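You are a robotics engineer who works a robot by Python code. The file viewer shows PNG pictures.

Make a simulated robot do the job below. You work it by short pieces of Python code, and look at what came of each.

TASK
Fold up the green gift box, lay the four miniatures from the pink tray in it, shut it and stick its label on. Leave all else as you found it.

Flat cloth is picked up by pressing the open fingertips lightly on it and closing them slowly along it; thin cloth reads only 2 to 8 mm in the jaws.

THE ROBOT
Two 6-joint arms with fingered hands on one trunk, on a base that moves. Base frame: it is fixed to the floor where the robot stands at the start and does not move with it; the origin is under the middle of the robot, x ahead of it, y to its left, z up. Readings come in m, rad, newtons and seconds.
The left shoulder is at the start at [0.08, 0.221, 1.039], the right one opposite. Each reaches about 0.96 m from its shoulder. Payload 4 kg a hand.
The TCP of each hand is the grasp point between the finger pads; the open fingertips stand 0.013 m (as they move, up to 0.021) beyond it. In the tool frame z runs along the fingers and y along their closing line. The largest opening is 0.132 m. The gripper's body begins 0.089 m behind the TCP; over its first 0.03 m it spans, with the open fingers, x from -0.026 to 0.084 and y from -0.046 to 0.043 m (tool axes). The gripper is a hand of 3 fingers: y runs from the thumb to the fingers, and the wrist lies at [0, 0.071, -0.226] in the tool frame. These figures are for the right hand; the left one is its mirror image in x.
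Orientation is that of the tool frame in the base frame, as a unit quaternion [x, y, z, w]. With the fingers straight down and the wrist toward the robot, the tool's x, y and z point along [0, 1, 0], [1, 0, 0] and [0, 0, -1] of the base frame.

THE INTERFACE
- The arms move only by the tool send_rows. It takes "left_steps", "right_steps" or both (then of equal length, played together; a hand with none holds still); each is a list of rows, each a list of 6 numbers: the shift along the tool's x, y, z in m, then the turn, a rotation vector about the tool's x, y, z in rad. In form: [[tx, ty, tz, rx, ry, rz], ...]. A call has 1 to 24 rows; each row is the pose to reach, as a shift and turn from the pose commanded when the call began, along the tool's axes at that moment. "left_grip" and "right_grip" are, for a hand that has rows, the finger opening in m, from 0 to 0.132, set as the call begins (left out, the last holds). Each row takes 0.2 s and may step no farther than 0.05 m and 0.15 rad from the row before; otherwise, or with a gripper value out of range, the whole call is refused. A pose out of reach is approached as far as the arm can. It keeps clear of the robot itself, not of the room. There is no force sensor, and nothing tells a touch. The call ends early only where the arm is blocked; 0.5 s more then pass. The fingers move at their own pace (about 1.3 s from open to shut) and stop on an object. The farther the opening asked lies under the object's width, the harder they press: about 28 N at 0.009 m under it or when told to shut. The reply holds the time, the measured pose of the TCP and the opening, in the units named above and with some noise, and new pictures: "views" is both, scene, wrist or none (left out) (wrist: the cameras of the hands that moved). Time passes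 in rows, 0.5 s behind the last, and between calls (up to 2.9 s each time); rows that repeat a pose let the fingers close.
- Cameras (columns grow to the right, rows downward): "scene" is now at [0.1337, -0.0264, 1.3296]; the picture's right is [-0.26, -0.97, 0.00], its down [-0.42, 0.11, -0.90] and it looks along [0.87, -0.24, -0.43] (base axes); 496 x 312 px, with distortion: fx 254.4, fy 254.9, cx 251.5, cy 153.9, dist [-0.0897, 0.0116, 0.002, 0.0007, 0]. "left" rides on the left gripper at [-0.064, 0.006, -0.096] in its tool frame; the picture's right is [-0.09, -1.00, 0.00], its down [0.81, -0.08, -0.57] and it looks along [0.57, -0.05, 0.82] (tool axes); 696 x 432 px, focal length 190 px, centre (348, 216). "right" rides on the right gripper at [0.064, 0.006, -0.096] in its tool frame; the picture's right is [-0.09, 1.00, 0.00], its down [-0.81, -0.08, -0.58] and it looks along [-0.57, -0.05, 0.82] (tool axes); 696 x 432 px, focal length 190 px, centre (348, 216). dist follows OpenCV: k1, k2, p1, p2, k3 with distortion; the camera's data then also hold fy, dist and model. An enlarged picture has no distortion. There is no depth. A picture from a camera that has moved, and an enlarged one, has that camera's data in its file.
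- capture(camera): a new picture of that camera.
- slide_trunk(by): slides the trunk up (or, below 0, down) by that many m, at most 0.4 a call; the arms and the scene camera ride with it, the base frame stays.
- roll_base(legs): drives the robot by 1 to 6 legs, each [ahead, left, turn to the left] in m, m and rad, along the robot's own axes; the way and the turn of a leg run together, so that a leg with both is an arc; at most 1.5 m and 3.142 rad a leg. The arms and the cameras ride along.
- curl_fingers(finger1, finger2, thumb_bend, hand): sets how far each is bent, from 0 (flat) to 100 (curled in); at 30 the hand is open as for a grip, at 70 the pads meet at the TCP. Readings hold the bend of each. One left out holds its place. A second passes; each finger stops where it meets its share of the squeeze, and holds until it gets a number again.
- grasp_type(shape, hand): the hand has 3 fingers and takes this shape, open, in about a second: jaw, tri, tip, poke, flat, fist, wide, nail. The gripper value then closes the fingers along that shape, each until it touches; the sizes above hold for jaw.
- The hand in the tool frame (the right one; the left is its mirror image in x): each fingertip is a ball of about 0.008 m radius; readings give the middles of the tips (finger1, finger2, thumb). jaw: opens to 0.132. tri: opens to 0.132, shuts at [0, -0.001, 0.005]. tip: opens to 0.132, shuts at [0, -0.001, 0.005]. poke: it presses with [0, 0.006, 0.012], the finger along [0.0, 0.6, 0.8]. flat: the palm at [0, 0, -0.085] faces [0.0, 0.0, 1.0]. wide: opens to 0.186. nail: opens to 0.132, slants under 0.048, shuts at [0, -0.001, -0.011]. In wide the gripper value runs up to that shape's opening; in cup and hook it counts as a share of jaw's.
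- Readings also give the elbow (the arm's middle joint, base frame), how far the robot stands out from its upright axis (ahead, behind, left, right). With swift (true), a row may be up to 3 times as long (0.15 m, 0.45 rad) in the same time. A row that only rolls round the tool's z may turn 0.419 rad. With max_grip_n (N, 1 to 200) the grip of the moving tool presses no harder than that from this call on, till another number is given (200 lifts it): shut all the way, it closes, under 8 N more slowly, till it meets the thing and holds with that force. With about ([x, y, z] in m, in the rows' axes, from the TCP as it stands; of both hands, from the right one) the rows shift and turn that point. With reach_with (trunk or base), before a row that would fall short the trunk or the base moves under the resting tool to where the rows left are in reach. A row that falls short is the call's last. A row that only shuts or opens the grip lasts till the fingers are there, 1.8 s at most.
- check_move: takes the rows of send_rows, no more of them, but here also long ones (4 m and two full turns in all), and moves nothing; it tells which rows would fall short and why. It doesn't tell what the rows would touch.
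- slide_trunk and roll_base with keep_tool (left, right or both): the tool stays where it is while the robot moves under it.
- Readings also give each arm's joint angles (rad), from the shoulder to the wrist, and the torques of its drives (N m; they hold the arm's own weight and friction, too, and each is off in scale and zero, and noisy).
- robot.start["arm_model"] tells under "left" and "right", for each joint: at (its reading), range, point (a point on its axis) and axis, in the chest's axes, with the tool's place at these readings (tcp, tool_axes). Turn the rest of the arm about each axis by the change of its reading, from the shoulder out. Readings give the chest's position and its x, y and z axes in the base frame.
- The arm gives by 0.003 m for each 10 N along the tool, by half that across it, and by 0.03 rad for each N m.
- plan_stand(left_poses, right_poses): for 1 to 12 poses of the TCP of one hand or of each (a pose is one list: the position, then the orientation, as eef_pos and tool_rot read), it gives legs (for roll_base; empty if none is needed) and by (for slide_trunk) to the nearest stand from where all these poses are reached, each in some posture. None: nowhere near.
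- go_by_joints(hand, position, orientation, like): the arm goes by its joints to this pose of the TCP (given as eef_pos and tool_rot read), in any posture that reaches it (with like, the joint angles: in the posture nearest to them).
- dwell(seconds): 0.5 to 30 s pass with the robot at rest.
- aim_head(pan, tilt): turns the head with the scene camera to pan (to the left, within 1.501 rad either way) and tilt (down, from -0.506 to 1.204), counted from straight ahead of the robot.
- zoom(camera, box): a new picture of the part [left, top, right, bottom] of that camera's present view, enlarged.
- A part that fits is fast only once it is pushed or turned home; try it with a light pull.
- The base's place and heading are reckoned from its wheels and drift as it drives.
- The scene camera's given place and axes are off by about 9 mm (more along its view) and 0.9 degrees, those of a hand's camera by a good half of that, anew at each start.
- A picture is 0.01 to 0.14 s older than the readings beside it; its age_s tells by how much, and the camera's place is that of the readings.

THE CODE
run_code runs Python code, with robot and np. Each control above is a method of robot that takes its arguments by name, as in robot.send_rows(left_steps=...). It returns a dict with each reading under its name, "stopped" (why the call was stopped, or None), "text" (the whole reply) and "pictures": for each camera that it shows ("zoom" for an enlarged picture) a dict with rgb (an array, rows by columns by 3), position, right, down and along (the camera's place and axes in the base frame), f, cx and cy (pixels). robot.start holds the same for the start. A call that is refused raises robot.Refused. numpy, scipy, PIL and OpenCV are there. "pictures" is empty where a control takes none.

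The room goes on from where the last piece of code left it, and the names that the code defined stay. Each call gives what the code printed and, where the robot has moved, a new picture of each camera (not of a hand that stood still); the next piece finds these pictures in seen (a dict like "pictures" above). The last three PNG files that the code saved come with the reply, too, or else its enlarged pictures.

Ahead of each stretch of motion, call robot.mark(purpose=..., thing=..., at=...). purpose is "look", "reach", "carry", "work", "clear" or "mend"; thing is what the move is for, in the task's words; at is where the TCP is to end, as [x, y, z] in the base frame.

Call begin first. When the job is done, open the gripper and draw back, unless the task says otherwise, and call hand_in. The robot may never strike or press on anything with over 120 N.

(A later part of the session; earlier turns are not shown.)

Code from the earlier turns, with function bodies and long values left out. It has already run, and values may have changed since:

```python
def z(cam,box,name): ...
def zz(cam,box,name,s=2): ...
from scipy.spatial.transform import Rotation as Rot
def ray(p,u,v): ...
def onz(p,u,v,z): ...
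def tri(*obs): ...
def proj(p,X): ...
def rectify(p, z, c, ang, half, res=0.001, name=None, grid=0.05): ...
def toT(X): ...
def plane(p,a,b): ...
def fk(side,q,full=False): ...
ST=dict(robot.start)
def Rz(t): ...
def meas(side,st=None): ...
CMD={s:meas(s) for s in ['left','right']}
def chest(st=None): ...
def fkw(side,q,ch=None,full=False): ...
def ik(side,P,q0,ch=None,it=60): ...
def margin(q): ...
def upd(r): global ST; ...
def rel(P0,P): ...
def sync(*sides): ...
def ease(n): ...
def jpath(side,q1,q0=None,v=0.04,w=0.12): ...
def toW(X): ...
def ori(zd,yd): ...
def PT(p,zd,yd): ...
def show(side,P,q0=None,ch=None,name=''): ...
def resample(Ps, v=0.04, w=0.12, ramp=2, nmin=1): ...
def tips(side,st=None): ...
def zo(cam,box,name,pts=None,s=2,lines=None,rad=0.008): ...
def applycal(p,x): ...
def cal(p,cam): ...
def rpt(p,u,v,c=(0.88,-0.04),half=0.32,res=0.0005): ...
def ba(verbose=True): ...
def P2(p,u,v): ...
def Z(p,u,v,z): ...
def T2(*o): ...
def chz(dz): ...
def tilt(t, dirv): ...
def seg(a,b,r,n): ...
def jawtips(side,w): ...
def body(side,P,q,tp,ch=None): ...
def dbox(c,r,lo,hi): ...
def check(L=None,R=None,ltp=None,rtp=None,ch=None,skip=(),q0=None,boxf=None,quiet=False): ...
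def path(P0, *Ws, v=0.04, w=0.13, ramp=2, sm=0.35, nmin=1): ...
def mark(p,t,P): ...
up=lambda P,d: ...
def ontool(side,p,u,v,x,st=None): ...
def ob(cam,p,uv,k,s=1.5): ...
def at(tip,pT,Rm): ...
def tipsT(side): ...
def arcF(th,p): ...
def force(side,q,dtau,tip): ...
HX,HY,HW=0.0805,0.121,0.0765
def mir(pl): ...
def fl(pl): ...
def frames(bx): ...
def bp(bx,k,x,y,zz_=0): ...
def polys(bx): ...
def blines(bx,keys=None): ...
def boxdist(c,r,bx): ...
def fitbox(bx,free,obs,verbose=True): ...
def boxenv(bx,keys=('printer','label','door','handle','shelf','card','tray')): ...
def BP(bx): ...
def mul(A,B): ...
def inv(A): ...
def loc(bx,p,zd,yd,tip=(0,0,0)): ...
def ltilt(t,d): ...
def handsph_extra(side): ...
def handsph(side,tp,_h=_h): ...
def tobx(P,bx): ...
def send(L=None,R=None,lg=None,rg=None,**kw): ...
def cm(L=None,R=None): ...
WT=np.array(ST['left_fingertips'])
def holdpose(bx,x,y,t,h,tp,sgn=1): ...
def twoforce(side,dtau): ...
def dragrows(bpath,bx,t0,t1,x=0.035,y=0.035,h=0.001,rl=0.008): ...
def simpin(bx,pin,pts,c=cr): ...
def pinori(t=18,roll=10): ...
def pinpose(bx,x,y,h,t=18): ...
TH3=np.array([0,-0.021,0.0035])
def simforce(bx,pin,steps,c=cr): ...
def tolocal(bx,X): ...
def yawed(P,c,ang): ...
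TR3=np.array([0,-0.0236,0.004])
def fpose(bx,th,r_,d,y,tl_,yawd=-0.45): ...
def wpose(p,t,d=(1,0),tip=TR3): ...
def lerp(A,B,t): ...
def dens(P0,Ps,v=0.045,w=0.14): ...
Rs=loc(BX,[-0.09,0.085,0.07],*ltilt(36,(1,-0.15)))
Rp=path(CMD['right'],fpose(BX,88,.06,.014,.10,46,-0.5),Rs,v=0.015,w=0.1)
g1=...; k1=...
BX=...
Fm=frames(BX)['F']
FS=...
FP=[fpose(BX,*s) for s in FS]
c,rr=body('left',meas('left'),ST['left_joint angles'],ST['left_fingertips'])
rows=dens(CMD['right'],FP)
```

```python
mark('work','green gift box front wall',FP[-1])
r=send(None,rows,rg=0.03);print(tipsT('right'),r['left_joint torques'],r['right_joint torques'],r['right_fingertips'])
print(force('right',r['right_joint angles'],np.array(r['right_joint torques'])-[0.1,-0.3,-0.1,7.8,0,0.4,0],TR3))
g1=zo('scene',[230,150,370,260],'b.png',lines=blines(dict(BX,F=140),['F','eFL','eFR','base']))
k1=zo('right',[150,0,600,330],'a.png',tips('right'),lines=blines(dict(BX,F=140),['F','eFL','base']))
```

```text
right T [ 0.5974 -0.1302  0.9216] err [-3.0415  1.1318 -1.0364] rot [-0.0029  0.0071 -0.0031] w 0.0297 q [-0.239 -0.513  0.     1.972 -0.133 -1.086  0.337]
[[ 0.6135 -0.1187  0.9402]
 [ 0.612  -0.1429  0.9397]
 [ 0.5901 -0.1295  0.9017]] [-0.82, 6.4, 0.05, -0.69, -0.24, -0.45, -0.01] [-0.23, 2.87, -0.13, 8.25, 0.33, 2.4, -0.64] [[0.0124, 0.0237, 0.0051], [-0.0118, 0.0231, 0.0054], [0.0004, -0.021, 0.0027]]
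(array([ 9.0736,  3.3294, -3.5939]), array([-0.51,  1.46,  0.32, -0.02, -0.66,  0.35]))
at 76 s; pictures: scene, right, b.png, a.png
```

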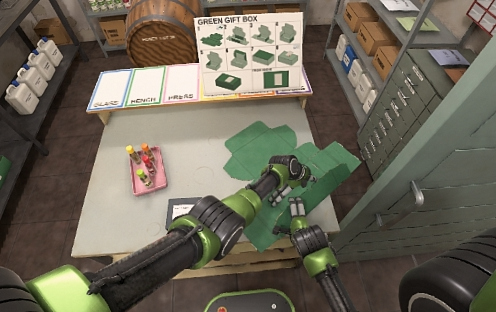

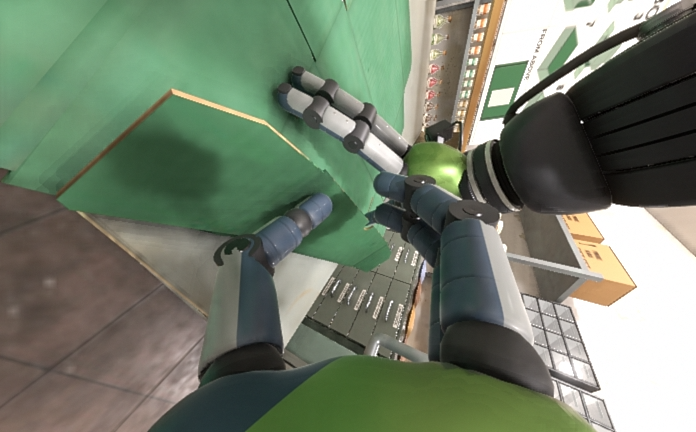

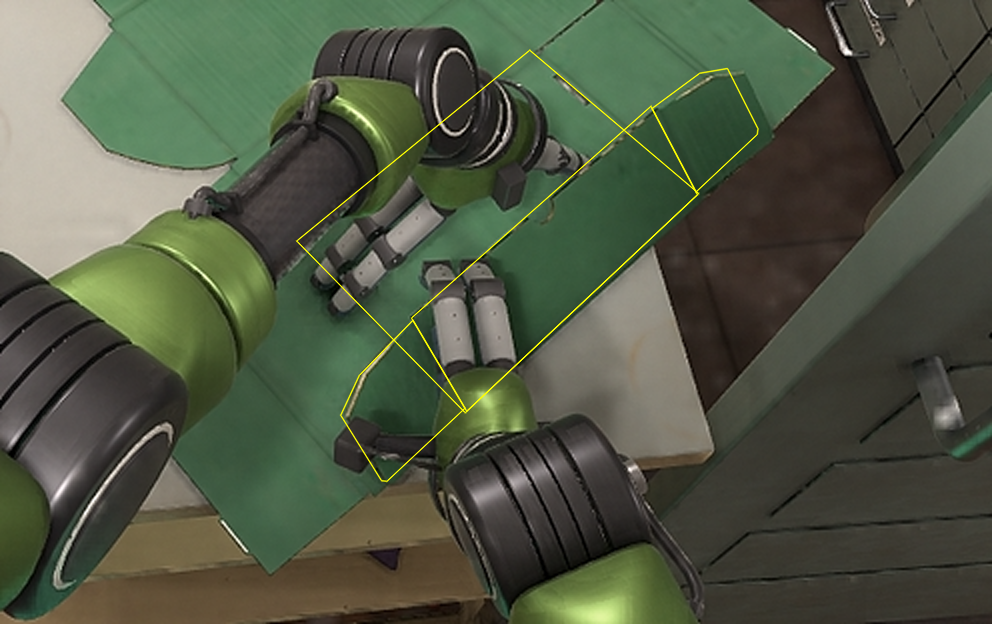

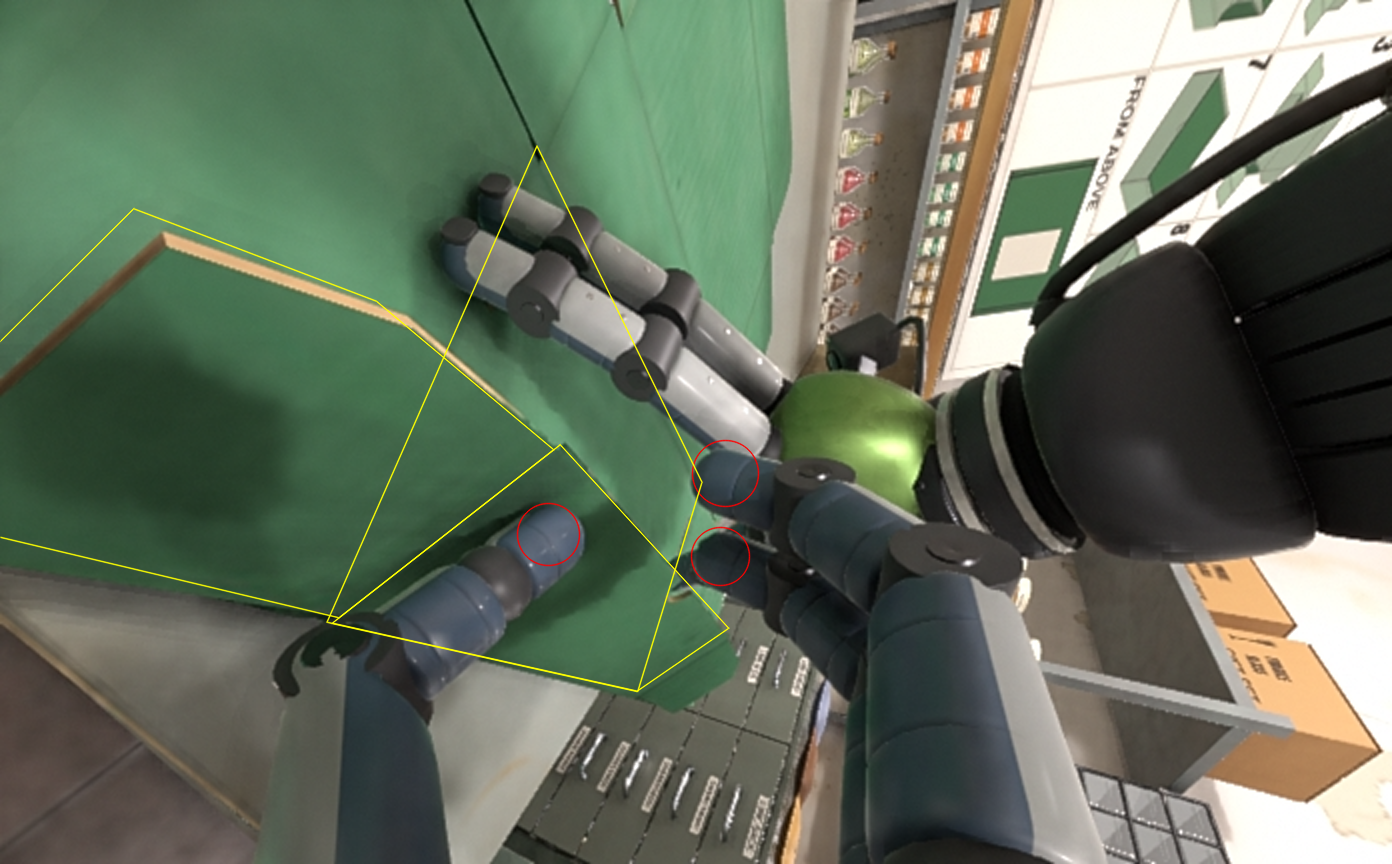

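```python
Rs=loc(BX,[-0.088,0.085,0.066],*ltilt(34,(1,-0.15)))
Rp=path(CMD['right'],fpose(BX,115,.06,.014,.105,57,-0.7),fpose(BX,88,.06,.014,.10,46,-0.45),Rs,v=0.02,w=0.12)
if cm(None,Rp):
    mark('reach','green gift box front wall',Rs)
    r=send(None,Rp,rg=0.06);print(tipsT('right'),r['right_joint torques'],r['right_fingertips'])
    g1=zo('scene',[230,150,370,260],'b.png',lines=blines(dict(BX,F=90),['F','eFL','eFR','base']))
    k1=zo('right',[150,0,600,330],'a.png',tips('right'),lines=blines(dict(BX,F=90),['F','eFL','base']))
```

```text
CM: every row is in reach
right T [ 0.5683 -0.1748  0.9171] err [ 1.0738  1.4725 -2.2968] rot [-0.002   0.0032 -0.0026] w 0.0604 q [ 0.164 -0.325  0.     2.016 -0.065 -1.778 -0.644]
[[ 0.5932 -0.1482  0.9338]
 [ 0.6048 -0.1699  0.9349]
 [ 0.5404 -0.1881  0.892 ]] [0.3, 2.45, 0.49, 7.26, -0.1, -0.09, -0.04] [[0.0126, 0.0377, 0.0051], [-0.012, 0.0388, 0.0046], [0.0006, -0.0397, 0.0036]]
at 79 s; pictures: scene, right, b.png, a.png
```

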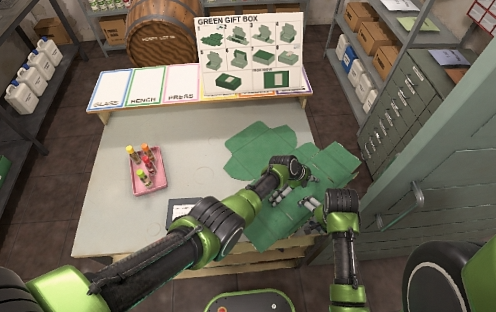

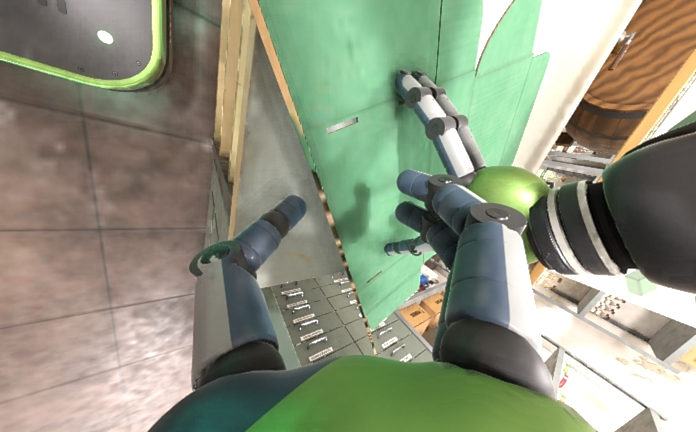

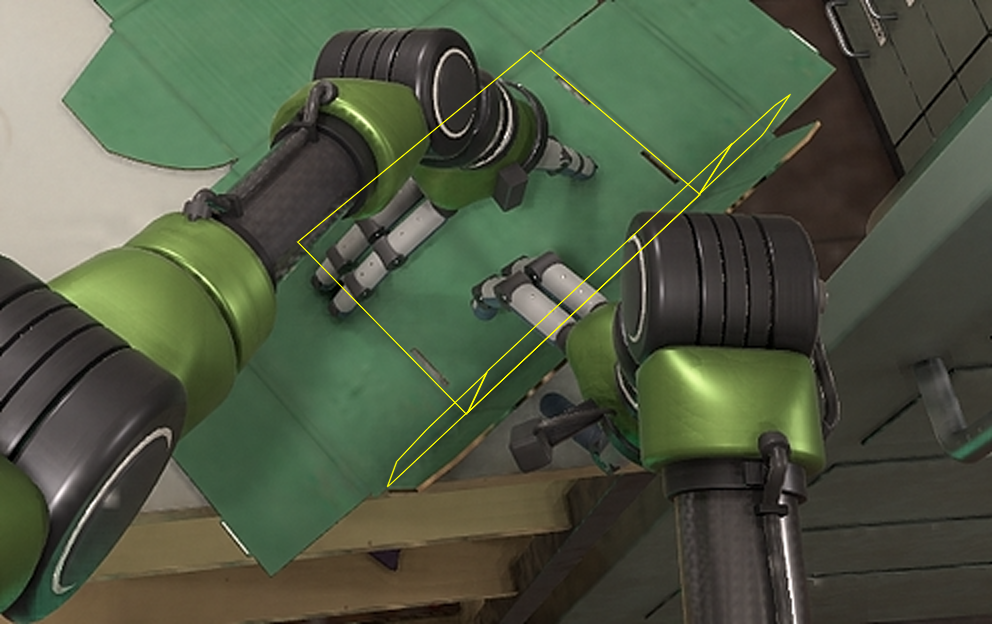

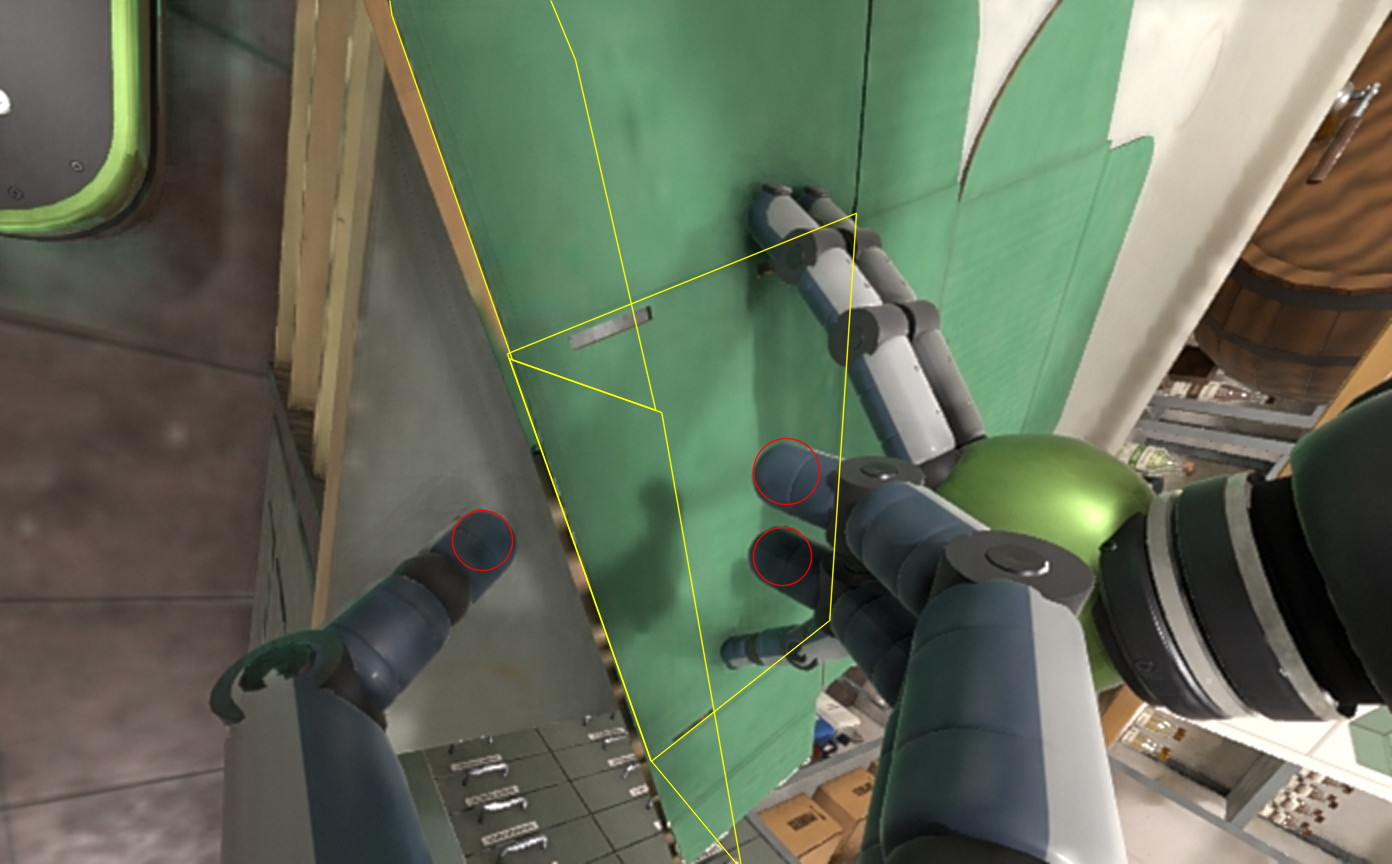

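```python
BX=fitbox(dict(BX,F=70),['F'],[(k1,(541,451),'F',(-0.157,0.1195)),(g1,(817,121),'eFR',(-0.139,-0.194)),(g1,(418,490),'eFL',(-0.139,0.194))])
k2=zo('right',[150,0,600,330],'a.png',tips('right'),lines=blines(BX,['F','eFL','base']))
print(np.abs(k1['rgb'].astype(int)-k2['rgb']).mean())
```

```text
{'a': 0.6882, 'b': -0.1948, 'yaw': 0.6154, 'z': 0.8534, 'F': 69.0601, 'eFL': 0, 'eFR': 0} res mm [-2.5  2.7 -3.5 -3.3  1.7 -0.2]
7.720878565346956
at 79 s; pictures: a.png
```

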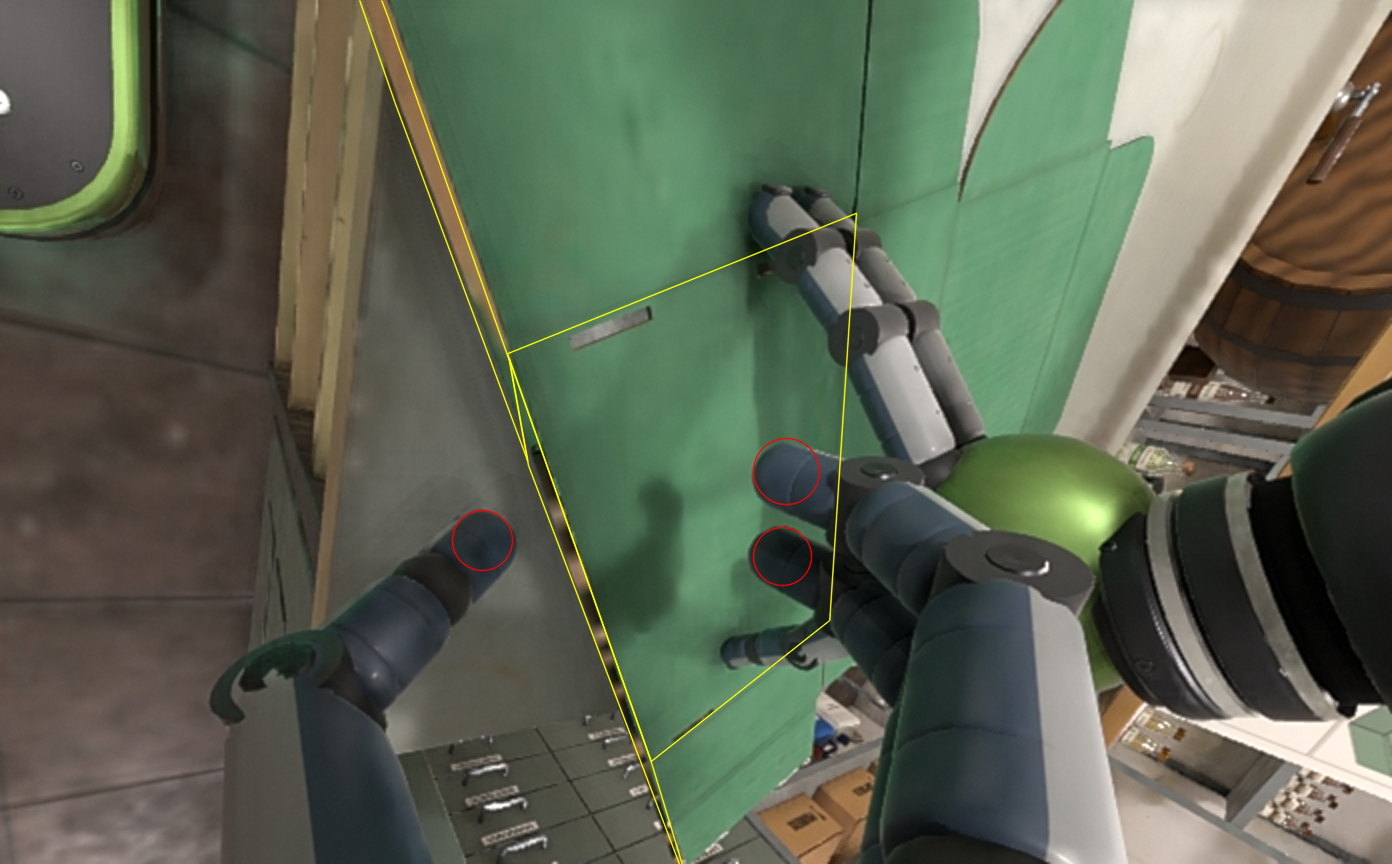

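```python
sync('right')
B3=dict(BX,a=0.665,b=-0.125,yaw=np.radians(25),z=0.853,F=88)
FS=[(74,.06,.013,.098,42,-0.35),(88,.06,.013,.102,48,-0.5),(103,.06,.014,.105,53,-0.62),(118,.06,.014,.106,56,-0.7),(131,.06,.0135,.106,57,-0.75),(141,.06,.013,.106,56,-0.75),(148,.059,.013,.106,53,-0.75),(156,.058,.012,.106,49,-0.75),(165,.058,.011,.106,45,-0.75),(173,.058,.010,.106,42,-0.75),(178,.058,.009,.106,40,-0.75)]
FP=[fpose(BX,*s) for s in FS];print(len(dens(CMD['right'],FP)))
Lhov=loc(B3,[0.245,0.235,0.085],*ltilt(48,(0,-1)),tip=TH3)
cur=CMD['left'];ex=BP(BX)[1]
Lup=(cur[0]+ex@[0.03,0.035,0.085],cur[1])
qa,_=ik('left',Lup,ST['left_joint angles']);qb=show('left',Lhov)
Qs=[qa+(qb-qa)*t+np.array([0,0,0,0.35,0,0,0])*np.sin(np.pi*t) for t in np.linspace(0,1,40)]
Pd=[fkw('left',q) for q in Qs];dp=Lup[0]-Pd[0][0];Pd=[(P[0]+dp*(1-i/39),P[1]) for i,P in enumerate(Pd)]
Lp=resample([cur,(cur[0]+ex@[0.002,0,0.02],cur[1]),(cur[0]+ex@[0.015,0.008,0.055],cur[1])]+Pd,0.035,0.145,1)
print(len(Lp),[toT(P[0]).round(2) for P in Lp[::3]])
Rs=loc(BX,[-0.083,0.085,0.064],*ltilt(30,(1,-0.1)))
Rback=path(FP[-1],fpose(BX,150,.058,.014,.105,50,-0.7),fpose(BX,118,.06,.014,.103,50,-0.6),fpose(BX,92,.06,.015,.098,42,-0.35),Rs,v=0.022,w=0.12)
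Rall=dens(CMD['right'],FP);k0=len(Rall)-6
Lall=[cur]*k0+Lp
check(Lall,Rall+Rback,ltp=WT,rtp=jawtips('right',0.03));print(len(Rall),len(Rback))
cm(Lall[:len(Rall)],Rall)
```

```text
13
 left q [ 0.02  0.3   0.    1.37  0.13 -1.61 -1.14] err 0.0000 marg 0.40 elbow [0.398 0.284 1.164] wrist [0.742 0.29  1.159]
28 [array([ 0.68, -0.16,  0.85]), array([ 0.69, -0.1 ,  0.93]), array([ 0.77, -0.06,  0.98]), array([ 0.83, -0.02,  1.04]), array([0.88, 0.03, 1.1 ]), array([0.9 , 0.06, 1.13]), array([0.91, 0.09, 1.13]), array([0.89, 0.12, 1.08]), array([0.85, 0.15, 1.01]), array([0.79, 0.18, 0.96])]
left n 35 ikerr 0.0000 marg 0.40 step 0.23 qend [ 0.02  0.3   0.    1.37  0.13 -1.61 -1.14] {'table': (-0.009, 0)}
right n 23 ikerr 0.0000 marg 0.16 step 0.19 qend [ 0.13 -0.27  0.    1.98 -0.11 -1.85 -0.68] {'table': (0.001, 12)}
arm-arm 0.011 row 7
13 10
CM: every row is in reach
at 79 s; pictures: scene
```

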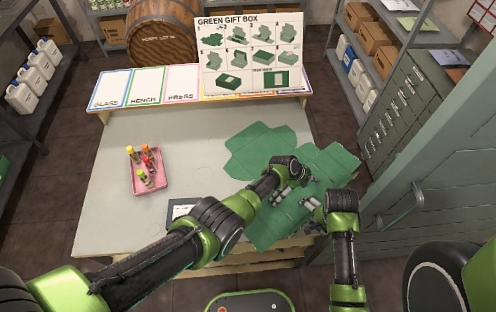

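```python
Pd=[fkw('left',qa+(qb-qa)*t) for t in np.linspace(0,1,40)]
Pd=[(Lup[0]+(Lhov[0]-Lup[0])*t+toW([0.03,0,0.05])*np.sin(np.pi*t),P[1]) for P,t in zip(Pd,np.linspace(0,1,40))]
Lp=resample([cur,(cur[0]+ex@[0.002,0,0.02],cur[1]),(cur[0]+ex@[0.015,0.008,0.055],cur[1])]+Pd,0.035,0.145,1)
Lall=[cur]*8+Lp;n1=len(Rall)
check(Lall,Rall+Rback,ltp=WT,rtp=jawtips('right',0.03))
if cm(Lall,None):
    mark('work','green gift box front wall',Rall[-1])
    r=send(Lall[:n1],Rall,rg=0.03);print(tipsT('right'),r['right_joint torques'],r['right_fingertips'])
    g1=zo('scene',[230,150,370,260],'b.png',lines=blines(dict(BX,F=175),['F','eFL','eFR','base']))
```

```text
left n 34 ikerr 0.0000 marg 0.39 step 0.23 qend [ 0.02  0.3   0.    1.37  0.13 -1.61 -1.14] {'table': (-0.009, 0), 'printer': (0.043, 29)}
right n 23 ikerr 0.0000 marg 0.16 step 0.19 qend [ 0.13 -0.27  0.    1.98 -0.11 -1.85 -0.68] {'table': (0.001, 12)}
arm-arm 0.005 row 8
CM: every row is in reach
left T [ 0.6935 -0.0946  0.9339] err [-0.3537 -3.6028 -0.6611] rot [-0.0005 -0.0043  0.0019] w 0.1858 q [-0.658  0.394  0.     1.239  0.393 -1.11   2.337]
right T [ 0.6224 -0.122   0.8907] err [-1.4523 -0.0804  8.0505] rot [-0.0038 -0.013   0.0111] w 0.0325 q [-0.152 -0.265  0.     1.861 -0.002 -1.581  0.166]
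[[ 0.6522 -0.1104  0.9083]
 [ 0.6389 -0.1349  0.8997]
 [ 0.6102 -0.121   0.8765]] [0.77, 0.5, 0.47, 0.6, 0.03, -0.91, 0.37] [[0.0121, 0.0339, 0.006], [-0.0126, 0.0185, 0.0041], [0.0008, -0.0185, 0.0028]]
at 83 s; pictures: scene, right, left, b.png
```

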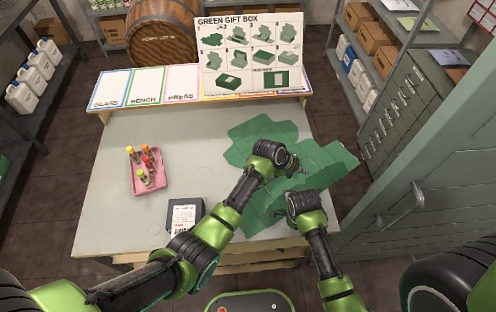

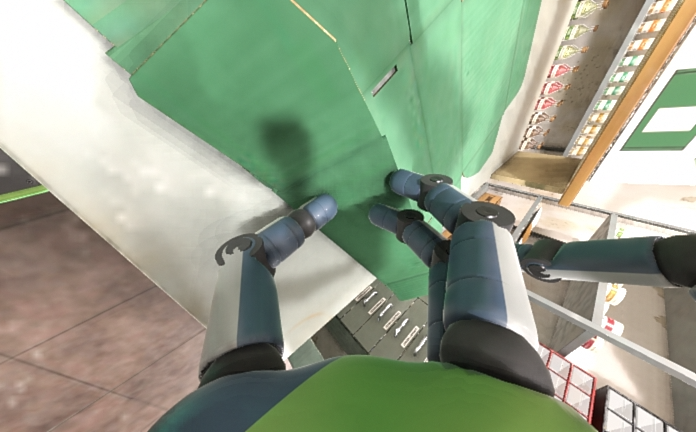

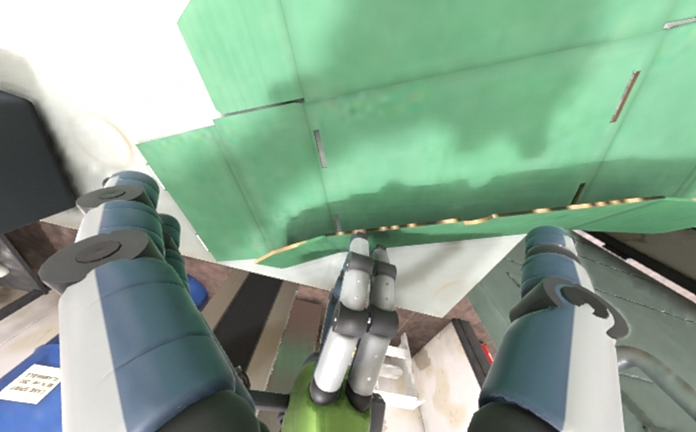

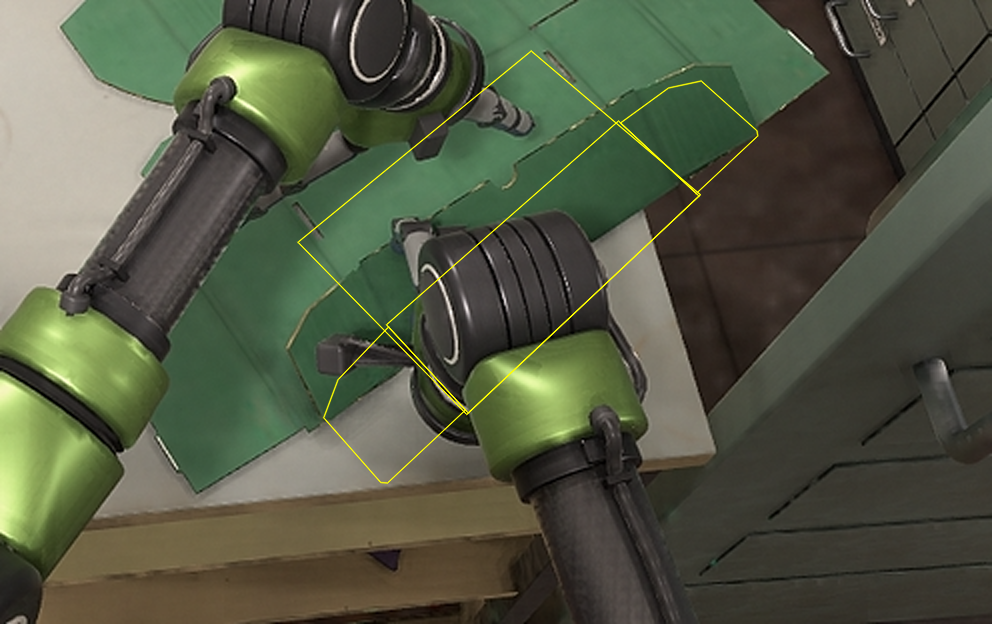

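```python
Lc=cal(seen['left'],'left');Rc=cal(seen['right'],'right')
D=lambda u,v:(2*u+0.5,2*v+0.5)
BX=fitbox(dict(BX,a=0.71,b=-0.17,yaw=0.45,F=135),['a','b','yaw','F'],[(Lc,D(303,101),'base',(0.0805,0.12)),(Lc,D(317,130),'base',(0.058,0.1165)),(Lc,D(324,167),'base',(0.0256,0.1165)),(Lc,D(636,71),'base',(0.058,-0.1165)),(Lc,D(613,122),'base',(0.0256,-0.1165)),(Lc,D(136,144),'Li',(0.0735,0.283)),(g1,(197,492),'Li',(-0.0735,0.283)),(g1,(828,73),'Ri',(-0.0735,-0.283)),(g1,(488,181),'F',(-0.157,0.011)),(g1,(635,90),'F',(-0.157,-0.1195)),(Rc,D(386,137),'F',(-0.157,0.1195))])
Fm=frames(BX)['F'];print((tipsT('right')-Fm[1])@Fm[0],[tolocal(BX,t) for t in tipsT('right')])
print(force('right',r['right_joint angles'],np.array(r['right_joint torques'])-[0.1,3,-0.1,7.8,0,0.2,0],[0,0,0]))
k1=zo('right',[100,0,560,330],'a.png',tips('right'),lines=blines(BX,['F','eFL','base']))
g1=zo('scene',[190,105,375,255],'b.png',lines=blines(BX))
```

```text
{'a': 0.7171, 'b': -0.1804, 'yaw': 0.4774, 'z': 0.8534, 'F': 141.4902, 'eFL': 0, 'eFR': 0} res mm [ 1.5 -0.7 -1.  -0.1  0.7  0.1  0.1 -0.4 -1.6 -0.8  1.9  0.  -1.4 -1.3 -0.6  0.1  1.4  0.3 -1.1  1.1 -0.9  0.2]
[[-0.1577  0.092  -0.0087]
 [-0.1343  0.0764 -0.0164]
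 [-0.1049  0.1019 -0.0101]] [array([-0.0255,  0.092 ,  0.0549]), array([-0.0486,  0.0764,  0.0463]), array([-0.0677,  0.1019,  0.0231])]
(array([  5.1656,  -1.0701, -18.73  ]), array([-0.06, -1.49,  0.24, -0.14,  0.43, -0.28]))
at 83 s; pictures: a.png, b.png
```

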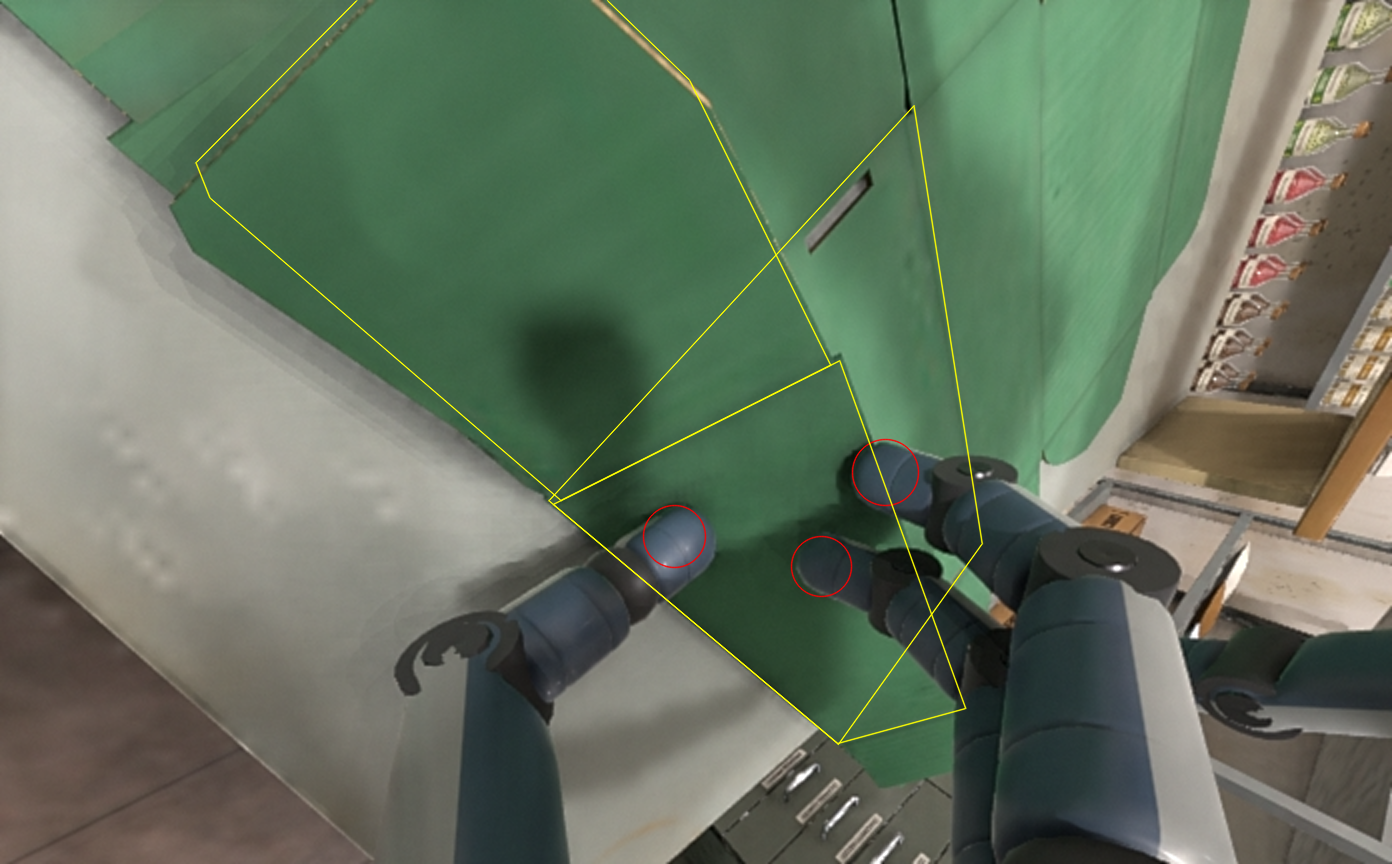

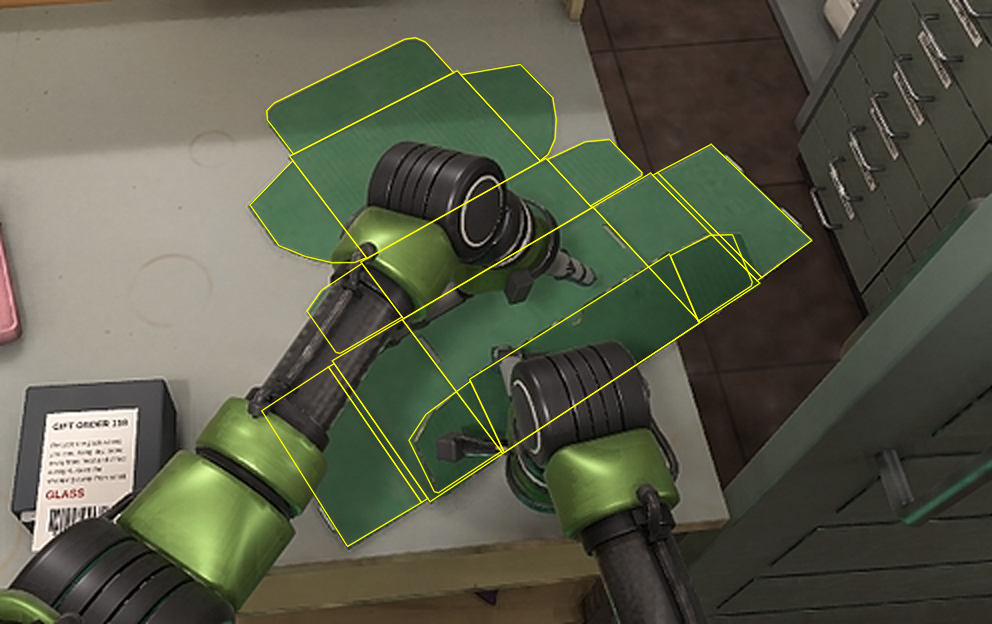

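```python
def rotabout(P,c,axis,ang):
    Rr_=Rot.from_rotvec(np.array(axis)*ang).as_matrix();return (c+Rr_@(P[0]-c),Rr_@P[1])
cF=toW(bp(BX,'base',-HX,0));yax=BP(BX)[1][:,1]
W=[rotabout(CMD['right'],cF,yax,np.radians(a)) for a in (5,10,15)]+[fpose(BX,165,.034,.006,.102,27,-0.55),fpose(BX,173,.042,.006,.102,29,-0.55),fpose(BX,179,.047,.006,.102,30,-0.55)]
rows=dens(CMD['right'],W)
for P in rows: print(tolocal(BX,toT(P[0]+P[1]@TR3)))
Lrest=Lall[n1:]
check(Lrest[:len(rows)],rows,ltp=WT)
if cm(Lrest[:len(rows)],rows):
    mark('mend','green gift box front wall',rows[-1])
    r=send(Lrest[:len(rows)],rows);Lrest=Lrest[len(rows):];print([tolocal(BX,t) for t in tipsT('right')],r['right_joint torques'],r['right_fingertips'])
    k1=zo('right',[100,0,560,330],'a.png',tips('right'),lines=blines(dict(BX,F=175),['F','eFL','base']))
    g1=zo('scene',[230,150,370,260],'b.png',lines=blines(dict(BX,F=175),['F','eFL','eFR','base']))
```

```text
[-0.0686  0.1023  0.01  ]
[-0.0678  0.1023  0.009 ]
[-0.0671  0.1023  0.0078]
[-0.0492  0.102   0.0146]
[-0.0395  0.102   0.0111]
[-0.0336  0.102   0.0068]
left n 6 ikerr 0.0000 marg 0.67 step 0.15 qend [-0.59  0.25  0.    1.52  0.27 -1.34  1.51] {}
right n 6 ikerr 0.0000 marg 0.15 step 0.11 qend [-0.16 -0.05  0.    1.65  0.03 -1.77  0.18] {'table': (0.005, 5)}
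arm-arm -0.009 row 3
CM: every row is in reach
left T [ 0.742  -0.015   0.9752] err [-0.9758 -0.6693 -0.8266] rot [-0.0021 -0.0066  0.0035] w 0.1858 q [-0.593  0.251  0.     1.518  0.265 -1.333  1.513]
right T [ 0.6561 -0.106   0.8858] err [-2.741  -0.2664 10.3197] rot [ 0.0026 -0.0024  0.0116] w 0.0354 q [-0.159 -0.063  0.     1.698  0.033 -1.806  0.176]
[array([0.0155, 0.0882, 0.0455]), array([-0.0093,  0.0749,  0.0388]), array([-0.033 ,  0.1011,  0.0232])] [-0.38, 2.2, 0.19, -1.35, 0.67, 1.57, -0.48] [[0.0116, 0.0361, 0.0058], [-0.0119, 0.0193, 0.0037], [0.0, -0.0174, 0.0006]]
at 86 s; pictures: scene, right, left, a.png, b.png
```

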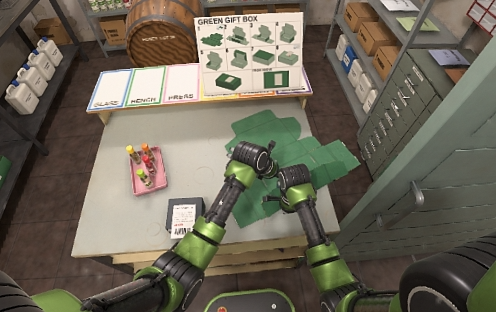

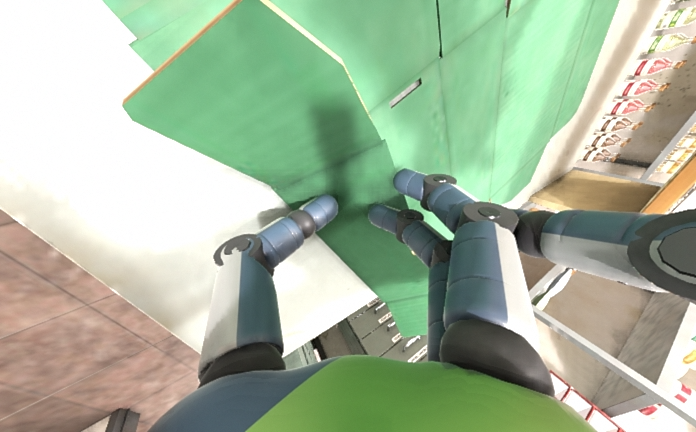

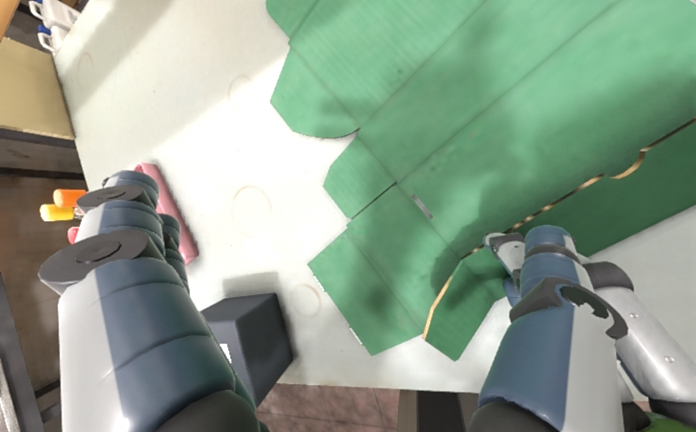

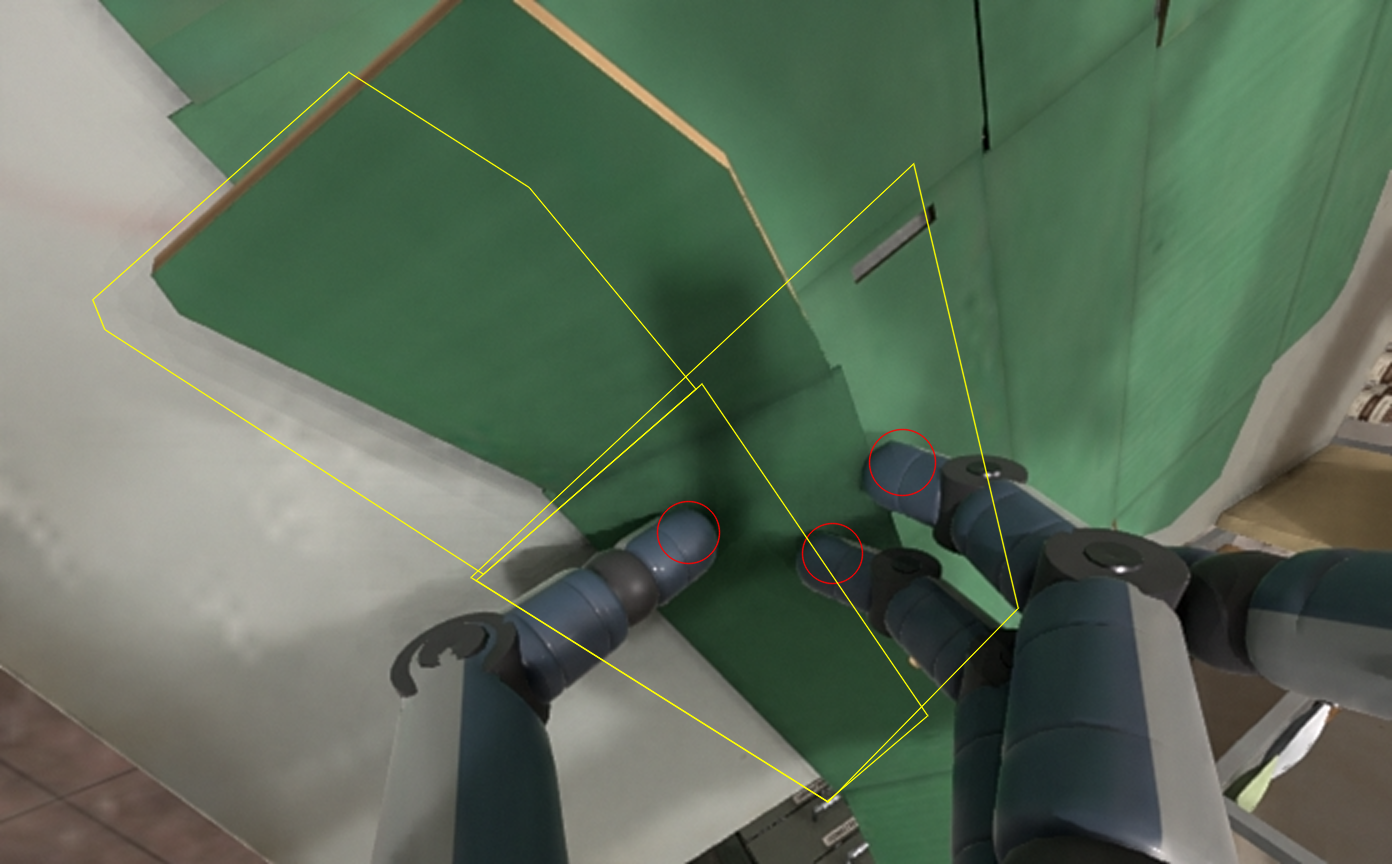

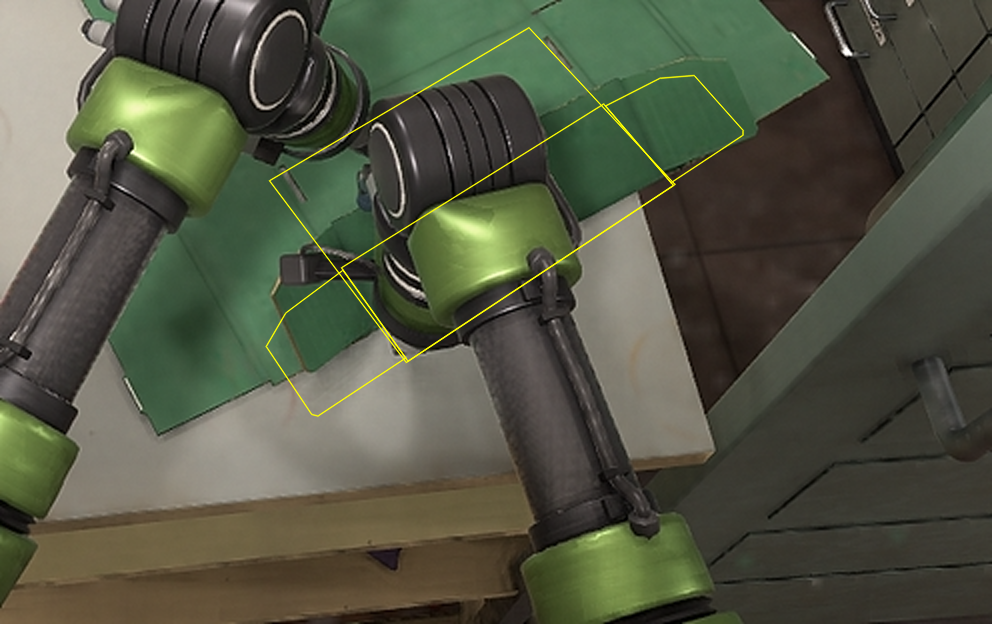

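```python
Lc=cal(seen['left'],'left')
BX=fitbox(dict(BX,a=0.735,b=-0.17,yaw=0.35,F=141),['a','b','yaw','F'],[(k1,(986,150),'base',(0.0805,0.12)),(k1,(931,208),'base',(0.058,0.1165)),(k1,(853,277),'base',(0.0256,0.1165)),(Lc,D(308,264),'Li',(0.0735,0.283)),(Lc,D(371,355),'Li',(-0.0735,0.283)),(g1,(158,434),'Li',(-0.0735,0.283)),(g1,(829,76),'Ri',(-0.0735,-0.283)),(g1,(620,80),'F',(-0.157,-0.1195)),(k1,(839,366),'F',(-0.157,0.1195)),(Lc,D(603,175),'F',(-0.157,0.011))])
Fm=frames(BX)['F'];print((tipsT('right')-Fm[1])@Fm[0])
Rs=loc(BX,[-0.095,0.085,0.062],*ltilt(32,(1,-0.05)))
cur=CMD['right']
Rp=path(cur,(cur[0]+BP(BX)[1]@[-0.006,0,0.03],cur[1]),fpose(BX,122,.062,.014,.102,42,-0.5),fpose(BX,90,.06,.016,.098,40,-0.3),Rs,v=0.02,w=0.12)
for P in Rp: print(tolocal(BX,toT(P[0]+P[1]@TR3)))
check(Lrest,Rp,ltp=WT);print(len(Lrest))
```

```text
{'a': 0.7355, 'b': -0.1764, 'yaw': 0.3947, 'z': 0.8534, 'F': 150.5379, 'eFL': 0, 'eFR': 0} res mm [ 2.1  0.   2.7 -0.4  1.4 -1.7  0.6 -0.7  3.5  1.1  0.8 -0.4 -0.   2.1 -1.4  0.5 -0.7  0.5  0.1  1.2]
[[-0.1641  0.0926 -0.0051]
 [-0.1402  0.0772 -0.0109]
 [-0.11    0.1014 -0.0099]]
[-0.0617  0.1023  0.0132]
[-0.0642  0.1023  0.026 ]
[-0.0643  0.1022  0.0439]
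[-0.0625  0.1018  0.057 ]
[-0.0816  0.0996  0.06  ]
[-0.0983  0.0961  0.0575]
[-0.1061  0.0911  0.0519]
[-0.1106  0.0876  0.048 ]
[-0.1129  0.0859  0.0461]
left n 15 ikerr 0.0000 marg 0.39 step 0.19 qend [ 0.02  0.31  0.    1.36  0.13 -1.61 -1.15] {'table': (0.031, 14), 'printer': (0.043, 10)}
right n 9 ikerr 0.0000 marg 0.16 step 0.16 qend [-0.03 -0.19  0.    1.9  -0.05 -1.85 -0.33] {'table': (0.014, 0)}
arm-arm -0.005 row 0
15
at 86 s; pictures: none, as the robot has not moved
```

```python
def armarm(L,R,ltp=None,rtp=None):
    n=max(len(L),len(R));ql=ST['left_joint angles'];qr=ST['right_joint angles'];o=[]
    for i in range(n):
        Pl=L[min(i,len(L)-1)];Pr=R[min(i,len(R)-1)];ql,_=ik('left',Pl,ql);qr,_=ik('right',Pr,qr)
        a=body('left',Pl,ql,ST['left_fingertips'] if ltp is None else ltp);b=body('right',Pr,qr,ST['right_fingertips'] if rtp is None else rtp)
        d=np.linalg.norm(a[0][:,None]-b[0][None],axis=2)-a[1][:,None]-b[1][None];o.append((round(float(d.min()),3),*[int(x) for x in np.unravel_index(d.argmin(),d.shape)]))
    return o
print(armarm([CMD['left']]+Lrest,[CMD['right']]*2+Rp)[:8])
Rp2=[CMD['right']]+Rp
if cm(Lrest,Rp2):
    mark('reach','green gift box front wall',Rs)
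    r=send(Lrest,Rp2,lg=0.03,rg=0.06);print(tipsT('right'),r['right_joint torques'],r['right_fingertips'])
    g1=zo('scene',[190,105,375,255],'b.png',lines=blines(dict(BX,F=75)))
    k1=zo('right',[150,0,600,330],'a.png',tips('right'),lines=blines(dict(BX,F=75),['F','eFL','base']))
```

```text
[(-0.003, 23, 3), (-0.005, 23, 3), (0.015, 23, 3), (0.039, 19, 29), (0.057, 19, 29), (0.082, 19, 29), (0.122, 29, 29), (0.147, 29, 3)]
CM: every row is in reach
left T [0.7929 0.18   0.9528] err [ 0.3092 -1.163  -3.148 ] rot [ 0.0048 -0.0005  0.0038] w 0.0294 q [ 0.019  0.286  0.     1.389  0.126 -1.614 -1.138]
right T [ 0.6142 -0.1337  0.9148] err [-0.8724  0.8165 -0.5968] rot [-0.0018  0.0046  0.0031] w 0.0604 q [-0.028 -0.202  0.     1.916 -0.049 -1.847 -0.332]
[[ 0.6434 -0.11    0.9305]
 [ 0.6519 -0.1328  0.9312]
 [ 0.5855 -0.145   0.8907]] [0.45, 4.28, -0.05, 7.39, -0.04, 0.05, -0.01] [[0.0123, 0.0385, 0.0053], [-0.012, 0.039, 0.0049], [-0.0008, -0.0389, 0.0043]]
at 91 s; pictures: scene, right, left, b.png, a.png
```

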